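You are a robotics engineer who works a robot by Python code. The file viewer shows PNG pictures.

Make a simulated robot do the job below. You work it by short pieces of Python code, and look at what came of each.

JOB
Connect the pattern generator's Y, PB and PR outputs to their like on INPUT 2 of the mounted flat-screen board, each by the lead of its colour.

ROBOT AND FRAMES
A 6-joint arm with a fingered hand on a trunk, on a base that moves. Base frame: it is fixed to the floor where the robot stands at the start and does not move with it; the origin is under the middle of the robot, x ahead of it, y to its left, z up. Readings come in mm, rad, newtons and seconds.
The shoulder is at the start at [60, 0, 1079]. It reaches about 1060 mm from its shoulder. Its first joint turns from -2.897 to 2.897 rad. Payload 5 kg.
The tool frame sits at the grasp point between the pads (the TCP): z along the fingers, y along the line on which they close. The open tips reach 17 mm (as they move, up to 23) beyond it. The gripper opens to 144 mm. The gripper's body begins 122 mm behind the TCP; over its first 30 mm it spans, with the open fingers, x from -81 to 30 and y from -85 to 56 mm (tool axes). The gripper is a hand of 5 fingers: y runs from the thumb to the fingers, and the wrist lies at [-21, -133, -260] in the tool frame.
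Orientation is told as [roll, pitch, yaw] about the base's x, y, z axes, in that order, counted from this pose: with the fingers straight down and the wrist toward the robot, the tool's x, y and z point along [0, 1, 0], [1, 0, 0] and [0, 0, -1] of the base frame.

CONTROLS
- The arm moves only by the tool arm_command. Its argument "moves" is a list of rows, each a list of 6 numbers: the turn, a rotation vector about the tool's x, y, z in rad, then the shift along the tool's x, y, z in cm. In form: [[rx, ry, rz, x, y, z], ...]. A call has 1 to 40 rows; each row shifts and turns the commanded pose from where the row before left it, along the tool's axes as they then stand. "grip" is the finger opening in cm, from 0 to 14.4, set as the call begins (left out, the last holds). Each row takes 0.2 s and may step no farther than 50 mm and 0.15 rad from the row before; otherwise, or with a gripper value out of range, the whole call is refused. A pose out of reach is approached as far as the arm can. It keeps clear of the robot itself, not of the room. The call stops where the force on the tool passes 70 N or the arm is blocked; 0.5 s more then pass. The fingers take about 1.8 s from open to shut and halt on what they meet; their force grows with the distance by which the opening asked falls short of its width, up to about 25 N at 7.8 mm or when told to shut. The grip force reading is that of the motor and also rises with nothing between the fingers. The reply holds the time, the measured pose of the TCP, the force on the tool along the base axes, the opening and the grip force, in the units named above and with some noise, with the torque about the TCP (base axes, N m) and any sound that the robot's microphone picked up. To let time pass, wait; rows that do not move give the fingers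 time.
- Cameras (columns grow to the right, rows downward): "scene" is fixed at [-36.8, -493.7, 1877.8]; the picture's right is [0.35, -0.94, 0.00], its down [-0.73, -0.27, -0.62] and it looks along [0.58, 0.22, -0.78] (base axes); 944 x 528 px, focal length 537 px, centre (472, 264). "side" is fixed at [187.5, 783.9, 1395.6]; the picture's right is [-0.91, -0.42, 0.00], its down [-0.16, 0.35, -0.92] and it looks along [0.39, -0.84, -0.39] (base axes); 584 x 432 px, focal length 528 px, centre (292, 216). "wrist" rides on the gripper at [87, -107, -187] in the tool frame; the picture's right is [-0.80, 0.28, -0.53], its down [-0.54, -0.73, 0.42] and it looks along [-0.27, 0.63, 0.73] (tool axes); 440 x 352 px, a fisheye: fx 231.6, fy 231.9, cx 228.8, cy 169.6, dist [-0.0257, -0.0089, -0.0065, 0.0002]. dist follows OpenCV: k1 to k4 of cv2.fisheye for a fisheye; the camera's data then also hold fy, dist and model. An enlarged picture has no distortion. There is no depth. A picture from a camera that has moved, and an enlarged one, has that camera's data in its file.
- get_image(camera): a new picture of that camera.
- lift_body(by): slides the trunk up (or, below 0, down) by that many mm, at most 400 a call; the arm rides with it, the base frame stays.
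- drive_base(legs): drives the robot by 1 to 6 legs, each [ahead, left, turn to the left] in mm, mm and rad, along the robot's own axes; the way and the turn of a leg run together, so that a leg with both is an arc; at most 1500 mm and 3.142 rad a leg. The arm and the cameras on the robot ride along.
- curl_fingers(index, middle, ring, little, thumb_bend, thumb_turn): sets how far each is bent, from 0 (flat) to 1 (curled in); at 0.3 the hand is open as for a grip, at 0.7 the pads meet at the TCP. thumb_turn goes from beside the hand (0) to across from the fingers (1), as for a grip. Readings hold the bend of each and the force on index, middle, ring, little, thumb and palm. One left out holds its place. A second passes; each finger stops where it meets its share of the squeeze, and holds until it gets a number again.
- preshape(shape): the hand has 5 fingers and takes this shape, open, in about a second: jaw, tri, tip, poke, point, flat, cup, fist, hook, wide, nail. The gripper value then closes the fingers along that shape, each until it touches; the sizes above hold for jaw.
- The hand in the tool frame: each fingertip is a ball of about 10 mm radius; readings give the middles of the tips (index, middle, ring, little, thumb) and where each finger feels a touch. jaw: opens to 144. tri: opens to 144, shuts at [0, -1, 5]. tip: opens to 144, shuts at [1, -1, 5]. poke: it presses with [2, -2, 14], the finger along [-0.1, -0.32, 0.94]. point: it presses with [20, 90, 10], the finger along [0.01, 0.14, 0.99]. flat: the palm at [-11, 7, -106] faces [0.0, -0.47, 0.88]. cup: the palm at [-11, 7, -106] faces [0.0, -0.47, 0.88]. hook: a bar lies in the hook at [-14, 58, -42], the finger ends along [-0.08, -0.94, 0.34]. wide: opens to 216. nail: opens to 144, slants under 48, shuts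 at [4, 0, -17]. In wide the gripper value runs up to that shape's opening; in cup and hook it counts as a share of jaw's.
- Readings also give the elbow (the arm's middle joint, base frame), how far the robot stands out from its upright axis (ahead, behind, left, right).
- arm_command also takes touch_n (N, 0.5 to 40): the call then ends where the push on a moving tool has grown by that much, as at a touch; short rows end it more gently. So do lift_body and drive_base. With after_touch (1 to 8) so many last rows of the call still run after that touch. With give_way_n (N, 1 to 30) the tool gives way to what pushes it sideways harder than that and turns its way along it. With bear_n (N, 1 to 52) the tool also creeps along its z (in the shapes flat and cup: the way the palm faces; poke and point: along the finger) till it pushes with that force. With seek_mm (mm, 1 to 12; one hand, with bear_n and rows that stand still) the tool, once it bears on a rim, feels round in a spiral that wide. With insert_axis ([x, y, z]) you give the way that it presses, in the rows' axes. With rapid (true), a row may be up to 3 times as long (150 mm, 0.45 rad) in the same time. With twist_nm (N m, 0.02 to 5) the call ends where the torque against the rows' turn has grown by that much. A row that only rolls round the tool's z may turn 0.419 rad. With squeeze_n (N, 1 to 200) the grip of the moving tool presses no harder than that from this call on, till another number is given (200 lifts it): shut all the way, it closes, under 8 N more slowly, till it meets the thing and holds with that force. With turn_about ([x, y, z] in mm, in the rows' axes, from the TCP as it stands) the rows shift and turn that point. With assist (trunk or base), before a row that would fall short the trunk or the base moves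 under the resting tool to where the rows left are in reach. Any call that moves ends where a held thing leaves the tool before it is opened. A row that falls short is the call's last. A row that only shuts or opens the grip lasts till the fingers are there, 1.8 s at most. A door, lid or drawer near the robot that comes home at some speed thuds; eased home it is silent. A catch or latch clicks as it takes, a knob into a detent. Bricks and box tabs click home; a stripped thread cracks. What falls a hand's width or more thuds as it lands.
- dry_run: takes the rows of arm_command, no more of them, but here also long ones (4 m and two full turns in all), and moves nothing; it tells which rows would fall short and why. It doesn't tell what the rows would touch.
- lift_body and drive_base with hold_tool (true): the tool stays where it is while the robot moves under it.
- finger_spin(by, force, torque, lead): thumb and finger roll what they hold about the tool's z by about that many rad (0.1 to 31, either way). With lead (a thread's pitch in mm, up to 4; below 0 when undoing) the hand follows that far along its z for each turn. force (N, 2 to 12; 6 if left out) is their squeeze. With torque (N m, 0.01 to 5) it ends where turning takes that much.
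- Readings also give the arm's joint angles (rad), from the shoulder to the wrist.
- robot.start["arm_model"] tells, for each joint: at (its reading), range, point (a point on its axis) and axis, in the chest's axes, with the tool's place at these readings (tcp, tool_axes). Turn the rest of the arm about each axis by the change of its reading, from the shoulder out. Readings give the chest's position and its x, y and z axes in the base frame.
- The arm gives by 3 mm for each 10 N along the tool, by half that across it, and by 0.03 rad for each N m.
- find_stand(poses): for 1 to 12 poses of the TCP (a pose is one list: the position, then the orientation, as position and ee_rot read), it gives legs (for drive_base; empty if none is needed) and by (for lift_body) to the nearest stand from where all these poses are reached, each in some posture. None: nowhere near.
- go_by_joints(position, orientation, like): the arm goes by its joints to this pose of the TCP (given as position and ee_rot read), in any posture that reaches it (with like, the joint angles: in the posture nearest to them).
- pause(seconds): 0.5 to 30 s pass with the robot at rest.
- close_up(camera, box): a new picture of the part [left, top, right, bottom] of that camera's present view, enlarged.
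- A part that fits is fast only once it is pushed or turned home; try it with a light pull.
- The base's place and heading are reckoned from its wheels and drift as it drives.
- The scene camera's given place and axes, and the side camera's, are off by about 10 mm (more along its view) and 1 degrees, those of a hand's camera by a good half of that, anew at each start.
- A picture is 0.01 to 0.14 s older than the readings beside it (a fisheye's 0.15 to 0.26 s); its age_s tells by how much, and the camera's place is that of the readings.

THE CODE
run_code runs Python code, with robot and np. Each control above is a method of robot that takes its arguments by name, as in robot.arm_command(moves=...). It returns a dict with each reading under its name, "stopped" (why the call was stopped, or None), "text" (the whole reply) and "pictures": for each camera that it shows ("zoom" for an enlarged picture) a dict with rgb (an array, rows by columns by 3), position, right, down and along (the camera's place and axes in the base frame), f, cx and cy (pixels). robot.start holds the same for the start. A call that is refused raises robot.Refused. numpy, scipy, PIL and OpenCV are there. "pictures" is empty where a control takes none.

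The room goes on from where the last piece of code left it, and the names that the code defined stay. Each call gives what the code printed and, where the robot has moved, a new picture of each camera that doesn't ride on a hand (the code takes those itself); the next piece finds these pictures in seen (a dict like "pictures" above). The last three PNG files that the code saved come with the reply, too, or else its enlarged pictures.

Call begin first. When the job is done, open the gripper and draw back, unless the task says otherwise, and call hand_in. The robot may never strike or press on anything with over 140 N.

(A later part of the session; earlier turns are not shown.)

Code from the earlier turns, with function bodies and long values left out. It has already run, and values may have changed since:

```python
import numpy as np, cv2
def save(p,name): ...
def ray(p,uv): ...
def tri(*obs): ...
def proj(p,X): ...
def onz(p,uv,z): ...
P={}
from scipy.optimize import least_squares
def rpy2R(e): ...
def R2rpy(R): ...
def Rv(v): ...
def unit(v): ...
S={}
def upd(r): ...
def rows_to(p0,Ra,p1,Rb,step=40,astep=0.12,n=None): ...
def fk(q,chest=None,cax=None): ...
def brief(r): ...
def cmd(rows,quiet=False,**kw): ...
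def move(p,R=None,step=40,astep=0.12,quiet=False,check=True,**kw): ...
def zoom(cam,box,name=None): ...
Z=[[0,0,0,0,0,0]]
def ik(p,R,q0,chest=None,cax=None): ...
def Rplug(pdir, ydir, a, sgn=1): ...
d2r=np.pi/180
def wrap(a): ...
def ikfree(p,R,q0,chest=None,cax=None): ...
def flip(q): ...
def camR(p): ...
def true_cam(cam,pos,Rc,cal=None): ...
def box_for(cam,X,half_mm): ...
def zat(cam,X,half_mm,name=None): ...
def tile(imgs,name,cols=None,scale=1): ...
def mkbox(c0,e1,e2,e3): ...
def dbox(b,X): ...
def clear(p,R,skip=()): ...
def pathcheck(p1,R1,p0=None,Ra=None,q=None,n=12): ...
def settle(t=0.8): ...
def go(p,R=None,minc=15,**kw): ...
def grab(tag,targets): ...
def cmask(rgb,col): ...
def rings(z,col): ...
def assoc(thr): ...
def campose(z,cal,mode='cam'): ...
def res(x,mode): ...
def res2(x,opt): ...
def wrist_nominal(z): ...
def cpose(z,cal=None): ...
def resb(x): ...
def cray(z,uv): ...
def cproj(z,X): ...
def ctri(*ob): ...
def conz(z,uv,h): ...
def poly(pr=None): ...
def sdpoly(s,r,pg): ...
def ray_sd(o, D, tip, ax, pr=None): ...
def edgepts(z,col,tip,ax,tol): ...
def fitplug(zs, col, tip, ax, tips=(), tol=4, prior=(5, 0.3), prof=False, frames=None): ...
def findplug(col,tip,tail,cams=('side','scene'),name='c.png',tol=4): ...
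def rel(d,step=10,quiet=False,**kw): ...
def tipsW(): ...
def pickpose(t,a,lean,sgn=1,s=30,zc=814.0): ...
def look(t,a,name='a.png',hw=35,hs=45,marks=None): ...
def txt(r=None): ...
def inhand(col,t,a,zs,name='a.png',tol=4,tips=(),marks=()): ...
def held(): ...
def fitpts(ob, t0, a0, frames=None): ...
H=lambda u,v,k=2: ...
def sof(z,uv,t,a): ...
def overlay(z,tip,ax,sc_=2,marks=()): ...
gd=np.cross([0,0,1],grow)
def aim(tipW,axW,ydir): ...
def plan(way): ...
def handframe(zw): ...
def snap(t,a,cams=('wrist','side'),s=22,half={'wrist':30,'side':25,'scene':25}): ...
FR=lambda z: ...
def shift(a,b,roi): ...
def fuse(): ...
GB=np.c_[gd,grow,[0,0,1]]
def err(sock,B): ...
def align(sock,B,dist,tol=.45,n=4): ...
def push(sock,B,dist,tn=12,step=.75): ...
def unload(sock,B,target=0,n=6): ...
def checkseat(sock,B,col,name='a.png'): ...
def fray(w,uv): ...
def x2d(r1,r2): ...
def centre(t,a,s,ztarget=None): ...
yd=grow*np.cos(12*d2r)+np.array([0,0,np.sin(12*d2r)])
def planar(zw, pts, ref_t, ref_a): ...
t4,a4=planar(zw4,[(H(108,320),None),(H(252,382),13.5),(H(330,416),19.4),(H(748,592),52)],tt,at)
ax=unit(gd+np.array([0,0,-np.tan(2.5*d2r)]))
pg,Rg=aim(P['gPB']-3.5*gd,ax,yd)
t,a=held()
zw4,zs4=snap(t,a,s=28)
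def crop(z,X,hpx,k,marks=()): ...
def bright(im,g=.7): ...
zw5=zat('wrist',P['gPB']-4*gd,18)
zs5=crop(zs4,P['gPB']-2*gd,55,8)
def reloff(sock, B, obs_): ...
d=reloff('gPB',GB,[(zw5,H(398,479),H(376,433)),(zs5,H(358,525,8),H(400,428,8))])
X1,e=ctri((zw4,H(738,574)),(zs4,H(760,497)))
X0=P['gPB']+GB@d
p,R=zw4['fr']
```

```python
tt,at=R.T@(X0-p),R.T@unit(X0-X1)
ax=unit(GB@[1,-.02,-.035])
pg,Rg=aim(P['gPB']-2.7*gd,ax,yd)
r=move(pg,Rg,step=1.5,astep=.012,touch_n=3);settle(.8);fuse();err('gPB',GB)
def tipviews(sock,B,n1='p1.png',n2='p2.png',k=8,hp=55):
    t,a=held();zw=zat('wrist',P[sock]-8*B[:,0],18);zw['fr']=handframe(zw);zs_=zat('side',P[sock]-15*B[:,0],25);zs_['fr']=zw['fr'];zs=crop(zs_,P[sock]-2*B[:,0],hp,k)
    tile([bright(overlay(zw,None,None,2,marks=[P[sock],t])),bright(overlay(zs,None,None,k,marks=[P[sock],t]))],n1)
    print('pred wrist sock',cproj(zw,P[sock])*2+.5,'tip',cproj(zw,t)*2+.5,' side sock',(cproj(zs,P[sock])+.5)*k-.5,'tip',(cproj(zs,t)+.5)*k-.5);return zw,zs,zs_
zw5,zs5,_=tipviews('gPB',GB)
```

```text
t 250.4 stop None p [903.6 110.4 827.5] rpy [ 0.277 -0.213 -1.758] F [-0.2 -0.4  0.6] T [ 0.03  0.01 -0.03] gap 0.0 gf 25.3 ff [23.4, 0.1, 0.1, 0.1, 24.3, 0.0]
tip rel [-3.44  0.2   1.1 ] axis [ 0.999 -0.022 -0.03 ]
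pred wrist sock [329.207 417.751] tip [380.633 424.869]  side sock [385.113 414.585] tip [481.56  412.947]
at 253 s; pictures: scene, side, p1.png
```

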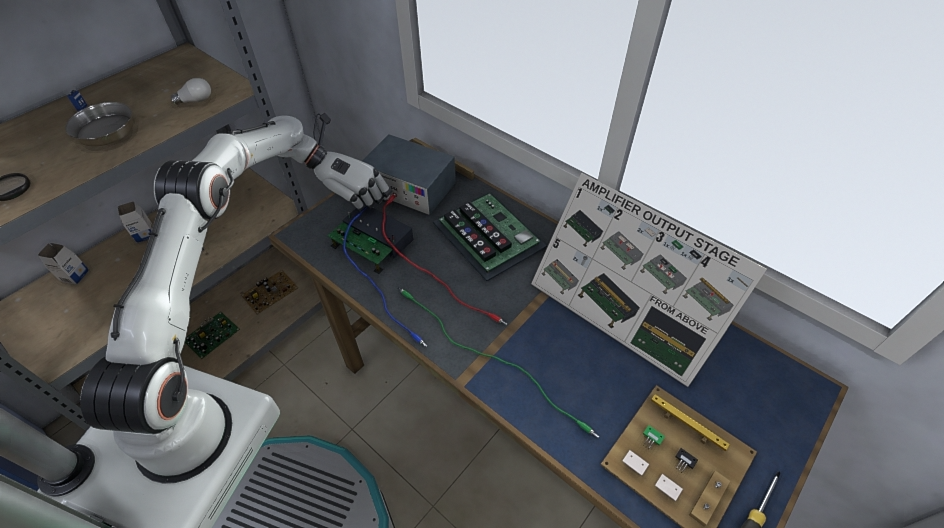

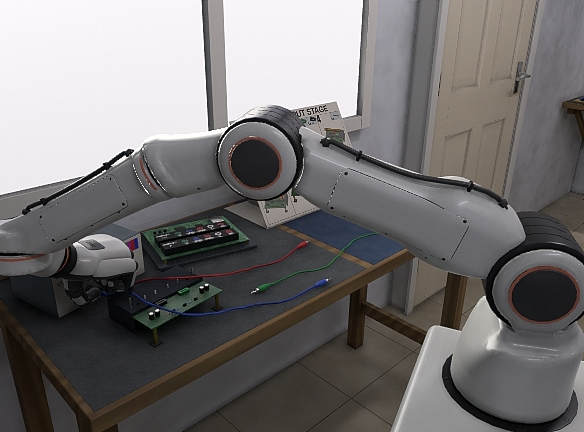

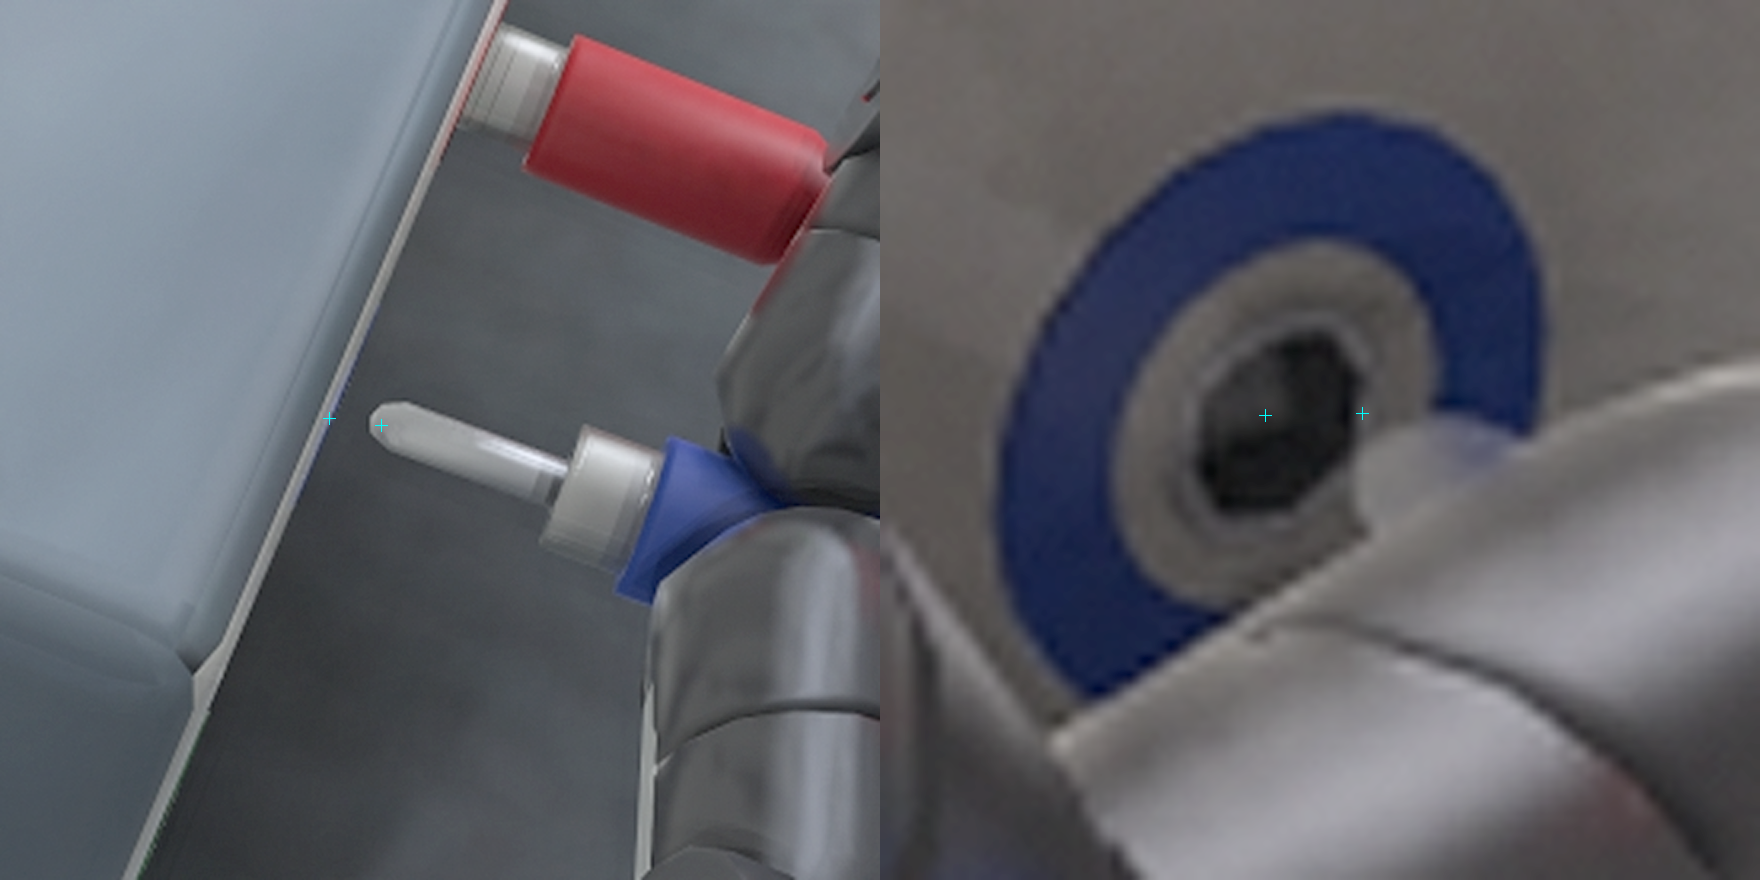

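```python
print(cproj(zw5,P['gPR'])*2+.5)
d=reloff('gPB',GB,[(zw5,H(373,421),None),(zs5,H(500,478,8),H(398,426,8))])
p,R=zw5['fr'];tt=R.T@(P['gPB']+GB@d-p)
r=rel(GB@[1,-d[1],-d[2]],step=1,quiet=True,touch_n=3)
r=rel(gd*8,step=.6,touch_n=3,quiet=True);print(r['stopped']);settle(.6);fuse();txt();err('gPB',GB)
t,a=held();look(t,a,name='l5.png',marks=[P['gPB']],hs=35);
```

```text
[470.363  86.018]
offset [-2.84  0.83 -0.39] res [-0.24  0.5   0.25 -0.44]
stopped in row 12: the force on the tool changed by as much as was asked; the commanded pose now lies on the row's line, as far along as the tool got
time_s: 257.9 | position: [911.2, 109.7, 826.7] | ee_rot: [0.278, -0.213, -1.758] | wrist_force: [-0.7, -0.6, 0.9] | mean force: [-1.03, -0.57, 0.31] | torque: [0.04, -0.04, -0.05] | finger_gap: 0.0 | grip_force: 25.2 | finger forces: [23.7, 0.1, 0.0, 0.0, 24.5, 0.1] | fingertips: [[5.2, 8.2, -14.9], [-11.6, -3.1, -84.3], [-35.3, -6.5, -93.1], [-52.5, -7.1, -101.5], [2.9, -14.2, -17.1]] | touch: [[0.6, 2.1, -9.1], -, -, -, [-0.6, -6.7, -8.6]]
tip rel [ 3.01 -0.52 -0.81] axis [ 0.999 -0.021 -0.031]
at 258 s; pictures: scene, side, l5.png
```

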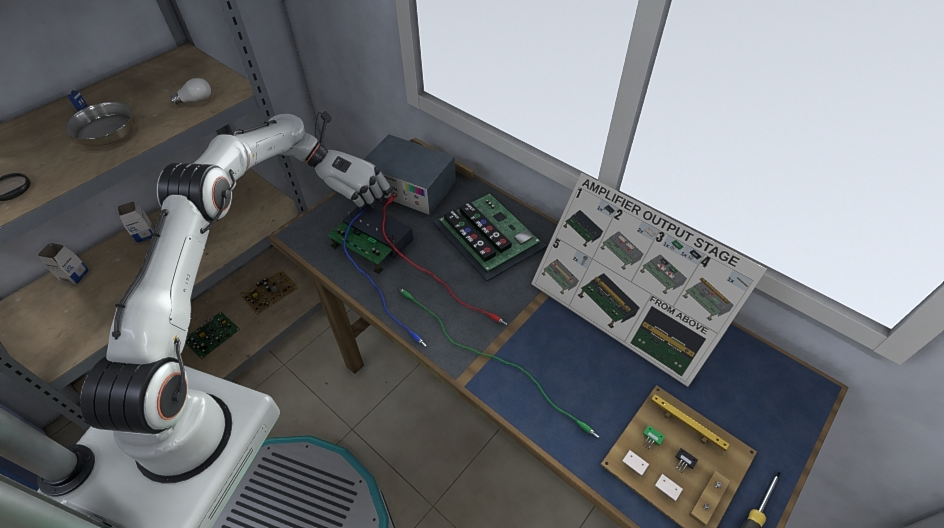

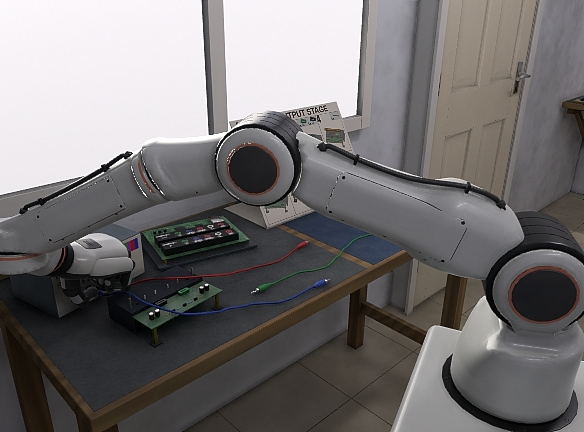

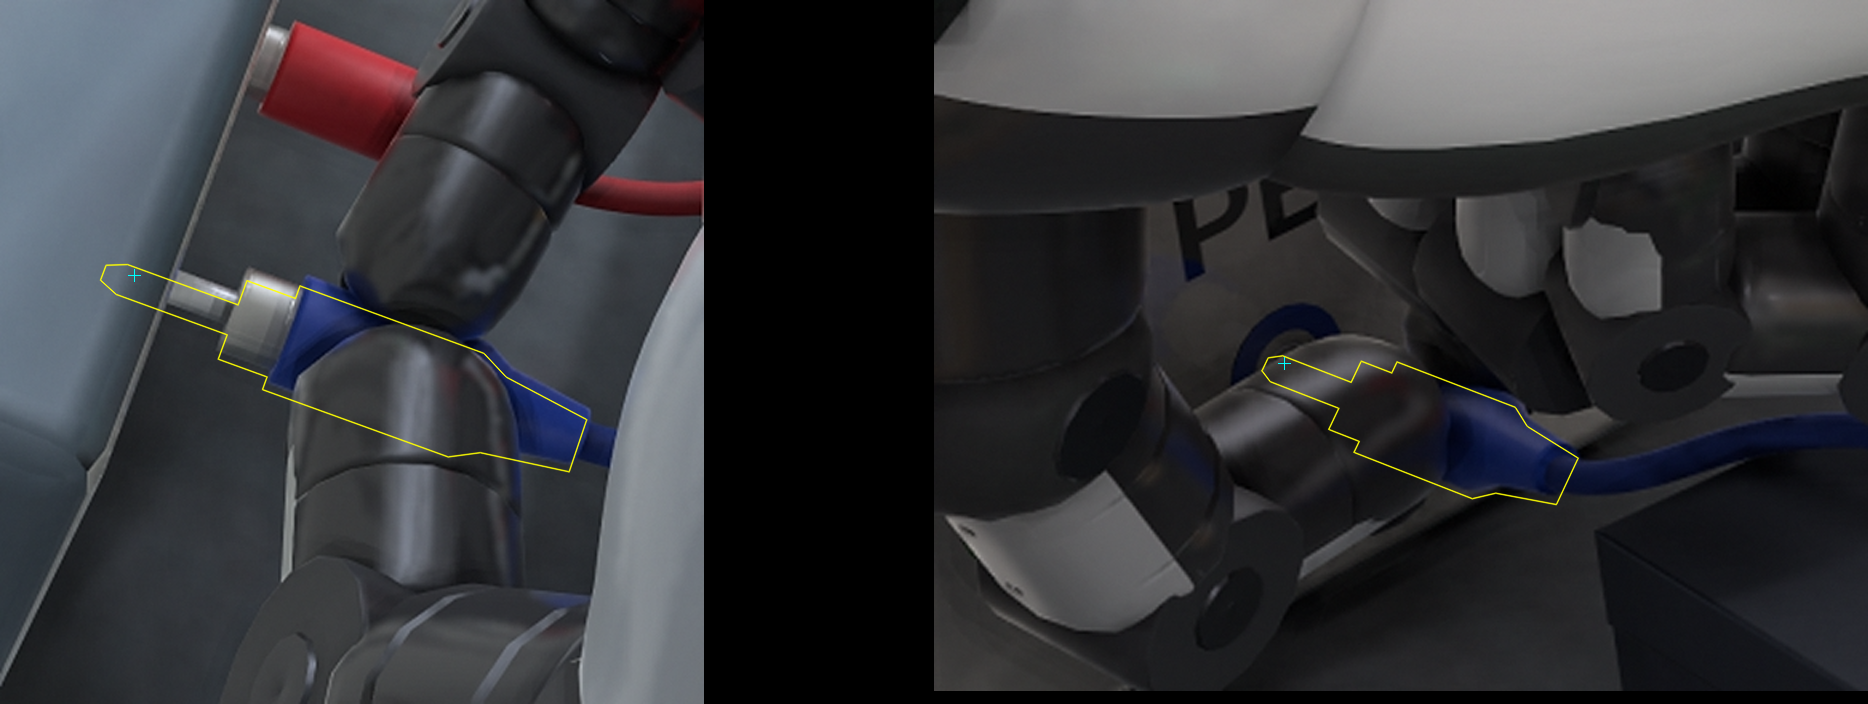

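```python
def push(sock,B,d,tn=12,step=.75):
    r=rel(B@np.array(d,float),step=step,touch_n=tn,quiet=True);st=r['stopped'];snd=[l for l in r['text'].split('\n') if 'heard' in l.lower()]
    settle(.6);r=S['r'];snd+=[l for l in r['text'].split('\n') if 'heard' in l.lower()];fuse();t,a=held()
    print('stop' if st else 'done',snd,'tip',np.round((t-P[sock])@B,2),'F',np.round(np.array(r['mean force'])@B,1),'T',r['torque'],'ff',r['finger forces'],'touch',r.get('touch'))
    return (t-P[sock])@B,np.array(r['mean force'])@B,snd
def home(sock,B,lat=(0,0),fmax=19,n=12,dmax=19):
    lat=np.array(lat,float)
    for i in range(n):
        e,F,snd=push(sock,B,[2,lat[0],lat[1]],tn=8);lat=np.clip(F[1:]*.2,-.6,.6)
        if any('snap' in s for s in snd): return True
        if F[0]<-fmax or e[0]>dmax: return False
print(home('gPB',GB,(-.2,-.3)))
t,a=held();look(t,a,name='l6.png',marks=[P['gPB']],hs=35);
```

```text
done [] tip [ 3.41 -0.37 -1.76] F [-3.6 -0.3  1.3] T [0.02, -0.02, 0.05] ff [23.7, 0.0, 0.1, 0.0, 24.7, 0.0] touch [[0.4, 2.5, -8.6], None, None, None, [0.7, -6.0, -8.9]]
done [] tip [ 6.67  0.03 -1.86] F [-2.9 -0.3  1.2] T [-0.02, -0.06, 0.01] ff [23.7, 0.1, 0.1, 0.1, 24.8, 0.1] touch [[1.3, 2.7, -9.2], None, None, None, [0.2, -6.4, -9.2]]
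done [] tip [ 7.34 -0.1  -0.89] F [-6.1 -0.   1.2] T [0.01, -0.07, 0.03] ff [23.7, 0.0, 0.0, 0.0, 25.0, 0.0] touch [[1.2, 1.7, -9.2], None, None, None, [0.0, -6.4, -8.8]]
done [] tip [ 8.74 -0.25 -1.79] F [-9.5  0.2  0.9] T [0.0, -0.08, 0.05] ff [24.0, 0.0, 0.0, 0.1, 24.7, 0.0] touch [[1.1, 2.3, -8.9], None, None, None, [0.4, -5.5, -8.7]]
done [] tip [11.25 -0.17 -1.54] F [-11.6   0.8   0.7] T [0.02, -0.11, 0.0] ff [23.6, 0.0, 0.0, 0.0, 23.9, 0.0] touch [[1.3, 1.5, -10.7], None, None, None, [0.2, -5.7, -8.8]]
done [] tip [12.17 -0.65 -2.37] F [-10.8   0.8   1. ] T [-0.02, -0.11, 0.02] ff [24.2, 0.1, 0.1, 0.1, 24.9, 0.0] touch [[1.7, 2.4, -9.5], None, None, None, [-0.8, -6.0, -8.9]]
done ['heard: snap'] tip [14.36 -0.81 -2.12] F [-11.3  -0.3   0. ] T [0.01, -0.17, 0.04] ff [24.3, 0.1, 0.0, 0.1, 24.7, 0.0] touch [[1.9, 2.1, -9.8], None, None, None, [-0.2, -6.0, -9.9]]
True
at 268 s; pictures: scene, side, l6.png
```

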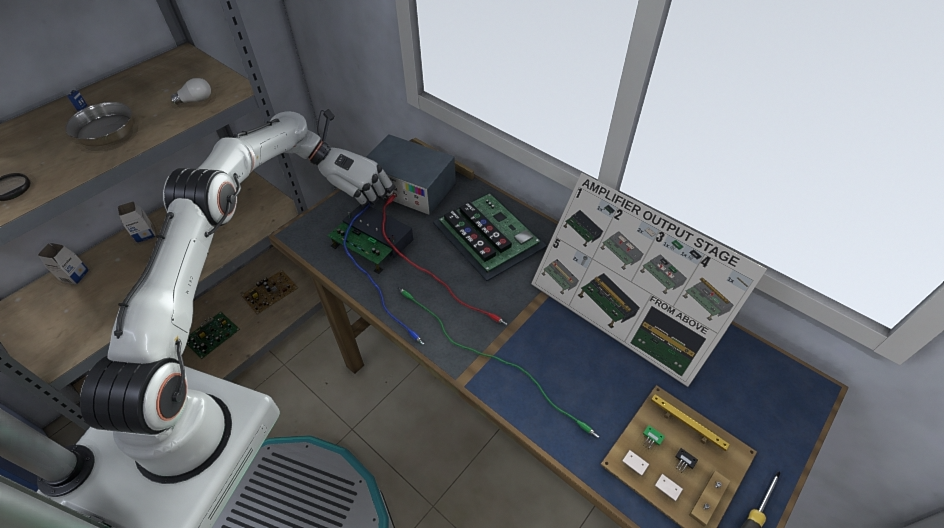

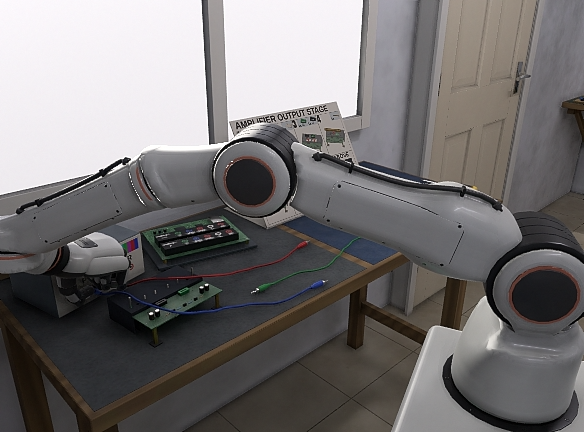

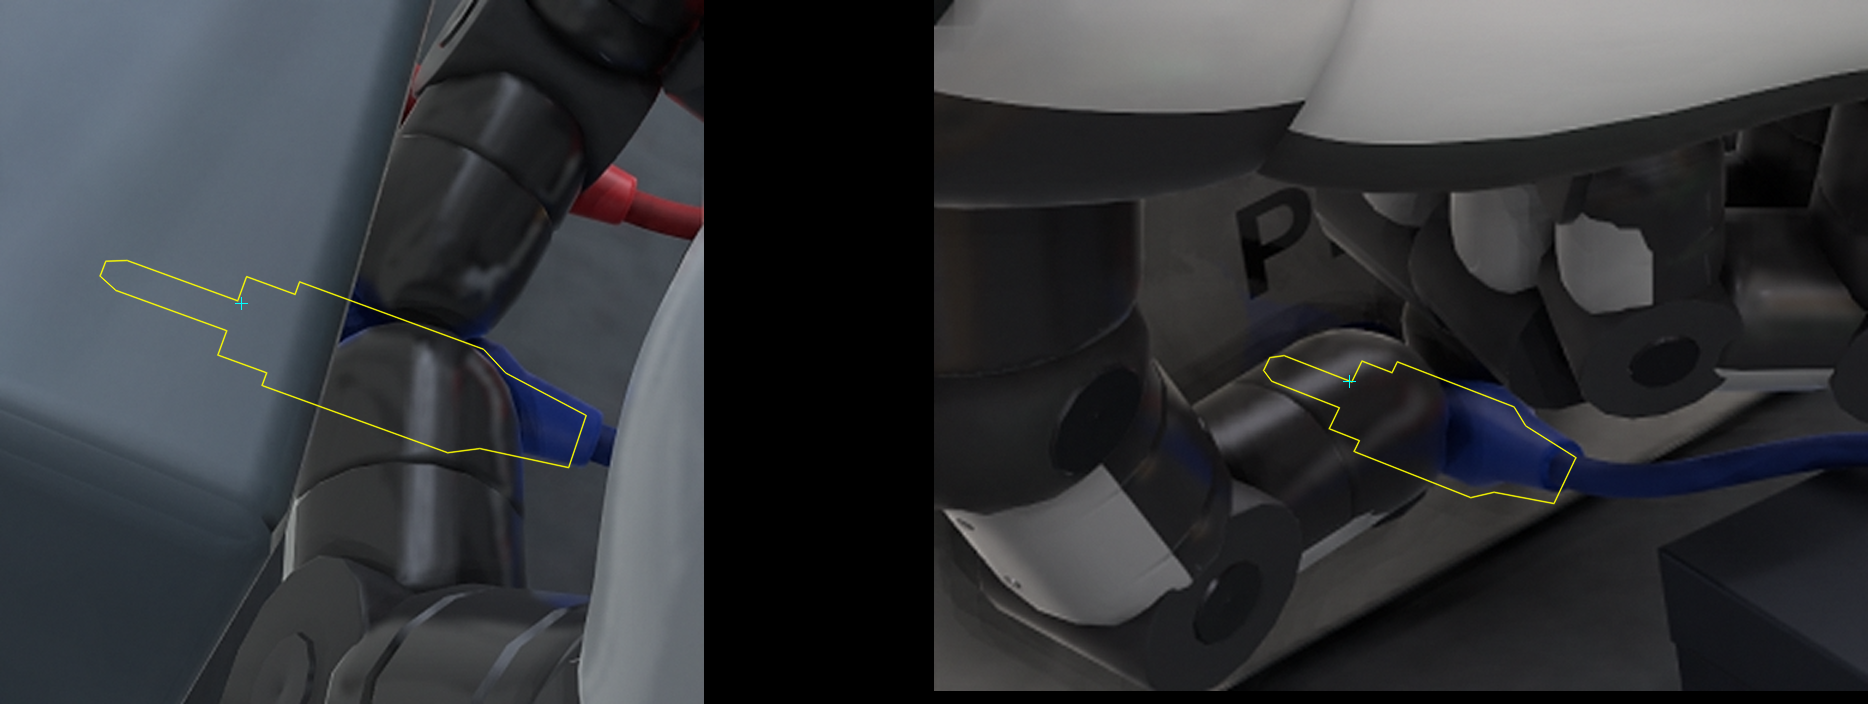

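```python
push('gPB',GB,[1.5,0,0],tn=6)
unload('gPB',GB,2.5);unload('gPB',GB,0)
r=cmd(Z*3,grip=0,squeeze_n=6,quiet=True)
r=cmd(Z*5,grip=1.7,quiet=True);settle(.5);txt()
up=unit(np.cross(gd,yd)*-1);print(up)
r=rel(up*25-2*gd,step=3,touch_n=3);fuse()
if not r['stopped']:
    go(S['p']+[0,0,60]-25*gd,minc=0,step=15)
    go([790,40,940],rpy2R([.1,.3,-1.0]),step=25,astep=.1);fuse()
    t=P['gPB']+13.5*gd
    zw=zat('wrist',t-25*gd,45);zs=zat('side',t-25*gd,30)
    tile([overlay(zw,t,gd,1.6,marks=[P['gPB']]),overlay(zs,t,gd,1.6,marks=[P['gPR'],P['gPB'],P['gY']])],'seat2.png')
```

```text
done [] tip [14.63 -0.73 -2.18] F [-16.9   0.2   0. ] T [-0.06, -0.18, 0.05] ff [24.0, 0.1, 0.0, 0.0, 24.8, 0.1] touch [[1.0, 2.3, -10.6], None, None, None, [-0.1, -6.0, -10.1]]
F [-17.2   0.1  -0.3]
F [-10.2  -0.7  -0.8]
F [-2.3 -0.9 -2.4]
F [ 1.4 -0.4 -3.1]
F [ 2.2 -0.7 -1.2]
F [ 2.5 -1.2 -1.5]
F [-0.1  0.1 -0.5]
time_s: 280.3 | position: [922.7, 109.8, 824.7] | ee_rot: [0.278, -0.214, -1.756] | wrist_force: [-0.5, -0.2, 0.5] | mean force: [-0.14, -0.09, 0.31] | torque: [0.03, 0.02, -0.01] | finger_gap: 17.3 | grip_force: 0.0 | finger forces: [0.0, 0.0, 0.0, 0.0, 0.0, 0.0] | fingertips: [[4.2, 18.6, -17.2], [-12.7, -5.3, -68.6], [-35.8, -10.4, -78.9], [-52.1, -11.3, -88.3], [2.8, -19.3, -16.5]]
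[0.031 0.206 0.978]
t 282.5 stop None p [921.5 113.7 851.4] rpy [ 0.278 -0.214 -1.756] F [ 0.1  0.3 -0.1] T [0.   0.01 0.01] gap 17.3 gf 0.0 ff [0.0, 0.1, 0.1, 0.0, 0.0, 0.0]
t 284.7 stop None p [897.1 117.4 908.9] rpy [ 0.278 -0.214 -1.756] F [-0.8  0.  -0.5] T [-0.03  0.01  0.  ] gap 17.3 gf 0.0 ff [0.1, 0.0, 0.1, 0.1, 0.0, 0.0]
t 287.9 stop None p [790.9  39.6 942.6] rpy [ 0.099  0.301 -1.   ] F [ 0.7  0.  -0.5] T [0.   0.02 0.  ] gap 17.3 gf 0.0 ff [0.1, 0.1, 0.0, 0.1, 0.1, 0.1]
at 288 s; pictures: scene, side, seat2.png
```

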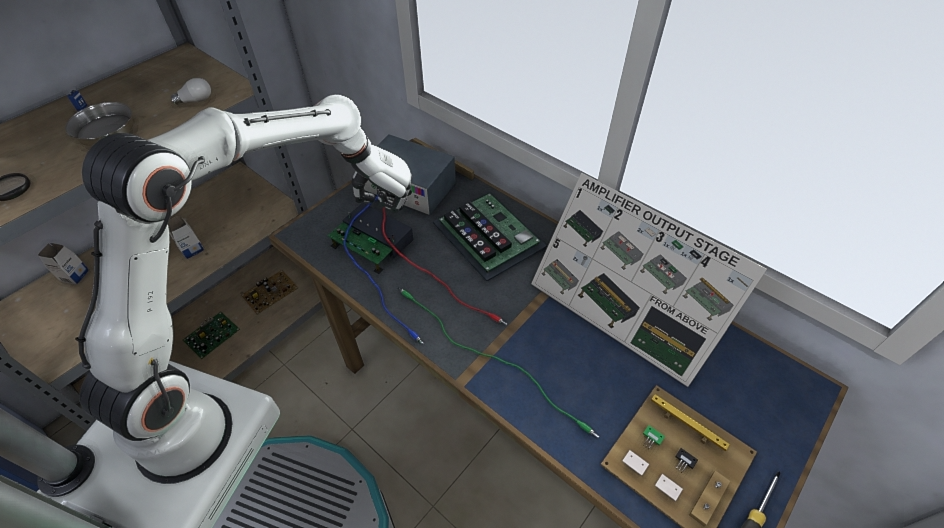

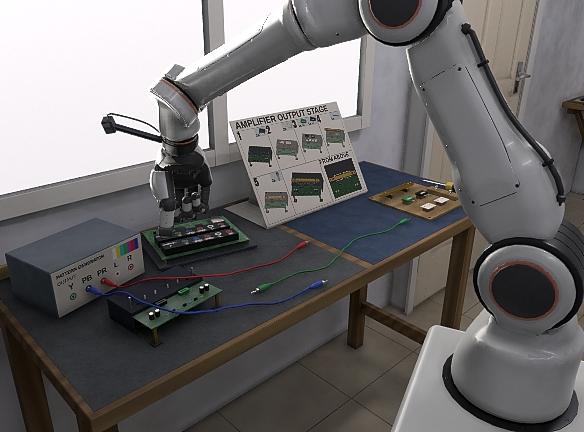

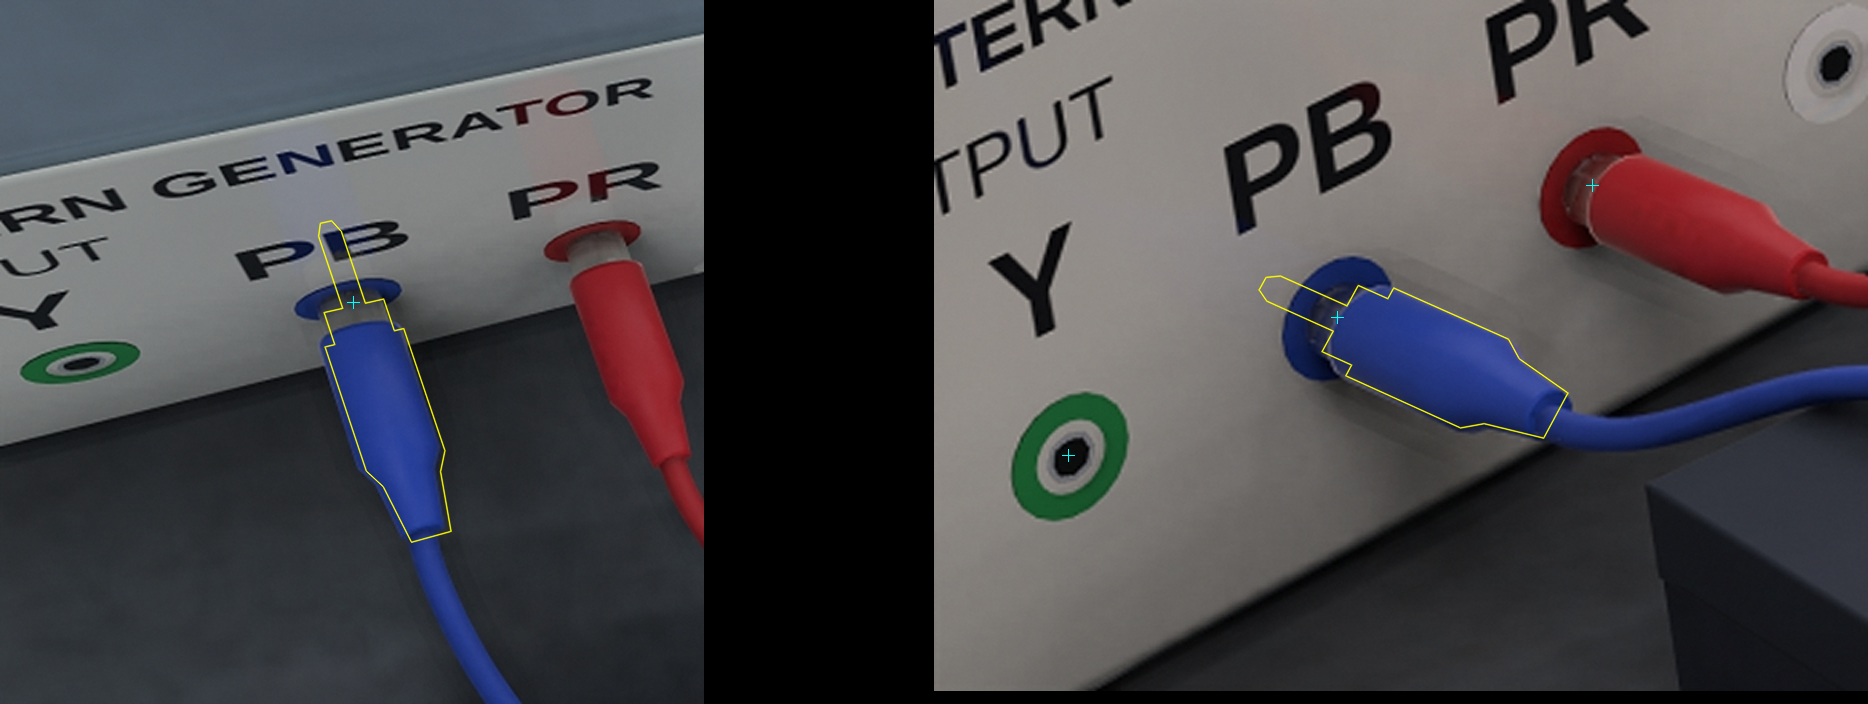

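```python
gt,ga=findplug('g',P['gA_tip'],P['gA_tail'],name='f2.png',tol=6);print(gt,ga)
r=cmd(Z*3,grip=2.2,quiet=True);settle(.5);fuse();print(S['r']['fingertips'])
pp,pR=pickpose(gt,ga,10*d2r,s=31)
way=[([700,-30,930],rpy2R([.15,.2,-.55])),(pp+[0,0,80],pR),(pp+[0,0,5],pR)];plan(way)
go(*way[0],step=25,astep=.1);go(*way[1],step=20,astep=.08);fuse();go(*way[2],step=8,minc=2);fuse()
def descend(t,a,s=31):
    for i in range(2):
        d=centre(t,a,s)
        if np.linalg.norm(d)<1: break
        rel(d,step=2,quiet=True);settle(.5);fuse()
    r=rel([0,0,-11],step=.8,touch_n=2.5,quiet=True);settle();fuse();txt();print(r['stopped'],tipsW());centre(t,a,s)
descend(gt,ga)
look(gt,ga,name='l7.png');
```

```text
[659.406 -53.393 805.403] [0.37  0.929 0.001]
[[3.1, 21.2, -15.9], [-12.7, -5.9, -66.9], [-35.8, -10.4, -78.9], [-52.1, -11.3, -88.3], [2.7, -22.3, -16.5]]
[700 -30 930] ((67.1, 'pins', 'itip'), array([ 0.39,  0.23,  0.  ,  1.96, -0.04,  0.56, -0.  ]), 'min|q6|', 0.56, 'inlim', True, np.float64(0.0))
[648. -82. 878.] ((81.5, 'amp', 'itip'), array([ 0.6 ,  0.22,  0.  ,  2.21,  1.16,  0.34, -1.4 ]), 'min|q6|', 0.32, 'inlim', True, np.float64(0.0))
[648. -82. 803.] ((6.5, 'table', 'itip'), array([ 0.6 ,  0.4 ,  0.  ,  2.22,  1.79,  0.33, -2.05]), 'min|q6|', 0.32, 'inlim', True, np.float64(0.0))
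t 293.0 stop None p [700.3 -29.5 929.4] rpy [ 0.146  0.202 -0.555] F [ 0.4 -0.7 -0.6] T [ 0.   -0.01  0.  ] gap 19.8 gf 0.0 ff [0.1, 0.0, 0.1, 0.0, 0.1, 0.1]
t 295.3 stop None p [647.2 -82.3 876.6] rpy [ 0.18   0.002 -0.379] F [ 0.   0.9 -0.3] T [-0.03  0.02 -0.03] gap 19.8 gf 0.0 ff [0.1, 0.0, 0.0, 0.1, 0.0, 0.0]
t 298.6 stop None p [648.4 -84.1 803. ] rpy [ 0.174 -0.001 -0.374] F [-0.3 -0.7  0.7] T [-0.03 -0.01 -0.02] gap 19.8 gf 0.0 ff [0.0, 0.1, 0.0, 0.0, 0.0, 0.0]
centre err [ 1.262 -0.638] ball z 819.5031213852748
centre err [-0.055 -0.681] ball z 819.47734548328
time_s: 303.8 | position: [650.0, -80.7, 794.7] | ee_rot: [0.174, -0.001, -0.374] | wrist_force: [0.7, 0.7, 0.1] | mean force: [-0.01, -0.2, -0.04] | torque: [-0.03, -0.01, -0.01] | finger_gap: 21.9 | grip_force: 0.0 | finger forces: [0.0, 0.0, 0.0, 0.0, 0.1, 0.1] | fingertips: [[3.1, 21.2, -15.9], [-12.7, -5.9, -66.9], [-35.8, -10.4, -78.9], [-52.1, -11.3, -88.3], [2.8, -23.5, -18.4]]
stopped in row 14: the force on the tool changed by as much as was asked; the commanded pose now lies on the row's line, as far along as the tool got [array([669.923, -88.559, 810.857]), array([628.047, -72.904, 813.257])]
centre err [-1.746 -0.434] ball z 812.0572219360481
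at 304 s; pictures: scene, side, f2.png, l7.png
```

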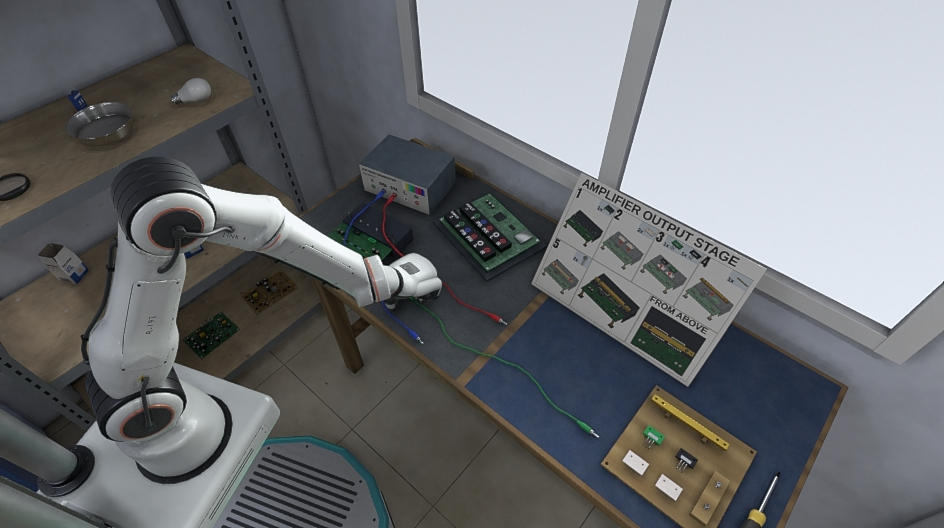

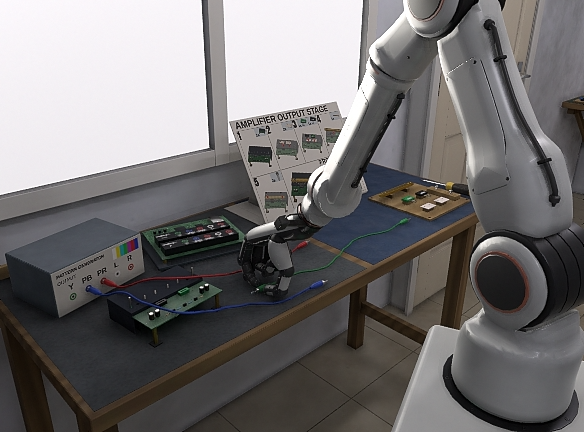

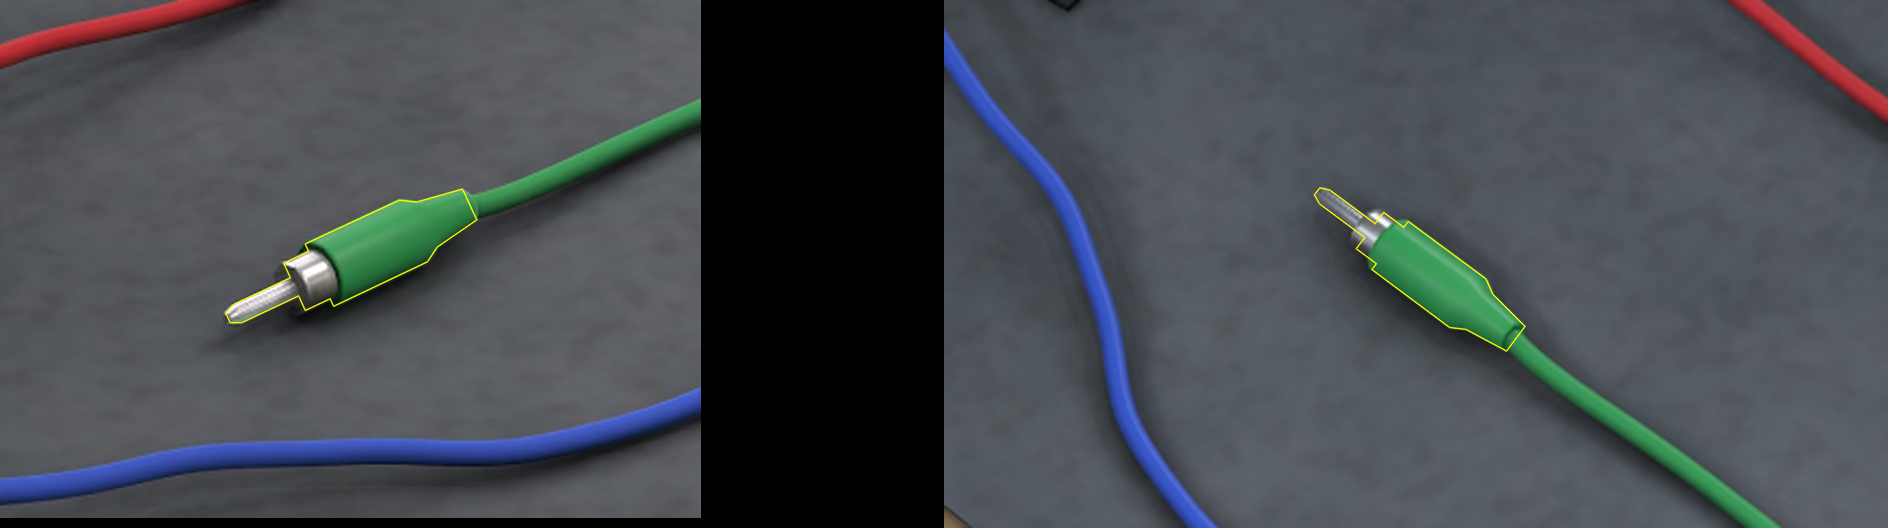

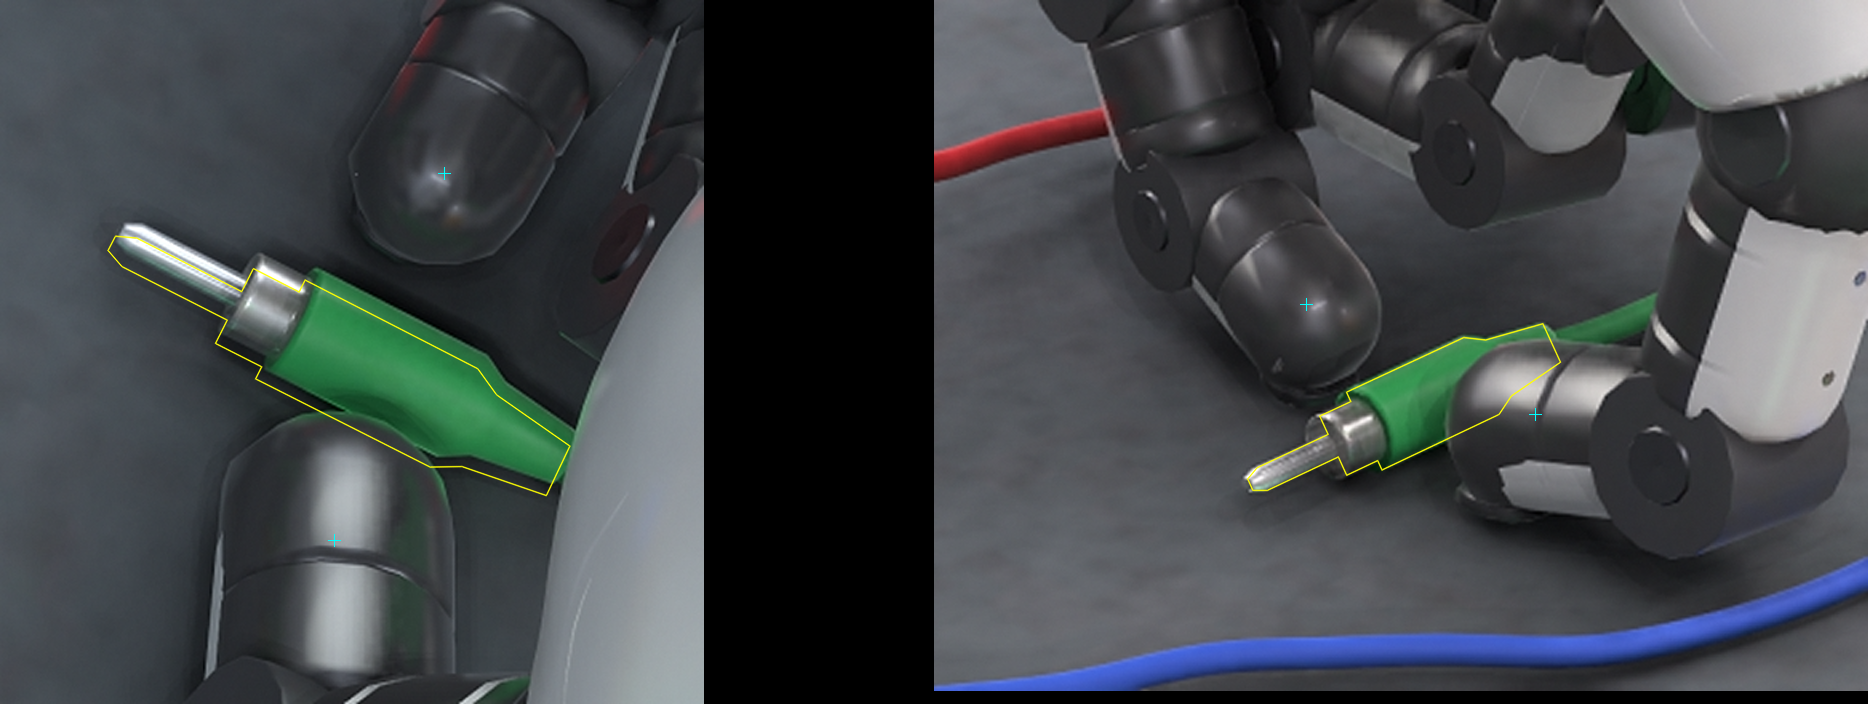

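```python
def grasp():
    r=cmd(Z*5,grip=0,squeeze_n=6,quiet=True);r=cmd(Z*4,quiet=True);txt()
    r=rel([0,0,24],step=4,quiet=True);txt()
    r=cmd(Z*10,grip=0,squeeze_n=200,quiet=True);settle(1.5);fuse();txt()
grasp()
tt=np.array([33.9,-1.8,-2.5]);at=unit([.981,0,.193])
t,a=held();look(t,a,name='l8.png')
way=[([680,-55,900],rpy2R([.15,.15,-.45])),([770,40,960],rpy2R([.1,.3,-.75])),([858,150,925],rpy2R([.1,.4,-1.05]))];plan(way)
```

```text
time_s: 306.7 | position: [649.9, -80.8, 795.0] | ee_rot: [0.174, -0.001, -0.374] | wrist_force: [-0.4, -0.6, 0.8] | mean force: [-0.25, -0.47, 0.71] | torque: [-0.01, -0.04, -0.02] | finger_gap: 3.7 | grip_force: 5.3 | finger forces: [3.5, 0.1, 0.0, 0.0, 4.2, 0.0] | fingertips: [[5.6, 10.4, -16.2], [-12.1, -3.9, -81.3], [-35.6, -7.2, -91.3], [-52.4, -9.5, -97.9], [3.0, -15.1, -18.2]] | touch: [[4.1, 3.2, -12.9], -, -, -, [2.7, -7.1, -13.5]]
time_s: 308.2 | position: [648.8, -81.6, 818.1] | ee_rot: [0.172, -0.002, -0.374] | wrist_force: [-0.2, 0.5, 0.1] | torque: [0.03, 0.01, 0.01] | finger_gap: 3.6 | grip_force: 5.5 | finger forces: [3.8, 0.1, 0.0, 0.1, 3.8, 0.0] | fingertips: [[5.6, 10.4, -16.2], [-12.1, -3.9, -81.3], [-35.6, -7.2, -91.3], [-51.2, -8.7, -99.2], [3.0, -15.1, -18.2]] | touch: [[4.5, 2.5, -13.0], -, -, -, [2.7, -6.3, -14.7]]
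time_s: 312.4 | position: [648.8, -81.5, 817.6] | ee_rot: [0.174, -0.001, -0.374] | wrist_force: [-0.1, 0.2, -0.1] | mean force: [-0.01, -0.11, -0.24] | torque: [0.01, 0.01, -0.02] | finger_gap: 0.2 | grip_force: 24.8 | finger forces: [25.1, 0.1, 0.1, 0.0, 22.2, 0.0] | fingertips: [[4.2, 9.0, -14.8], [-12.1, -2.7, -83.2], [-35.4, -6.2, -92.0], [-52.9, -7.9, -99.6], [4.0, -14.1, -17.3]] | touch: [[2.5, 1.5, -11.4], -, -, -, [2.3, -6.6, -10.2]]
[680 -55 900] ((21.3, 'table', 'itip'), array([ 0.47,  0.25,  0.  ,  2.04,  0.25,  0.43, -0.37]), 'min|q6|', 0.27, 'inlim', True, np.float64(0.0))
[770  40 960] ((65.2, 'pins', 'itip'), array([ 0.18,  0.37,  0.  ,  1.66, -0.4 ,  0.9 ,  0.48]), 'min|q6|', 0.43, 'inlim', True, np.float64(0.0))
[858 150 925] ((57.9, 'gen', 'idip'), array([-0.01,  0.67,  0.  ,  1.28, -0.53,  1.17,  0.89]), 'min|q6|', 0.9, 'inlim', True, np.float64(0.0))
at 312 s; pictures: scene, side, l8.png
```

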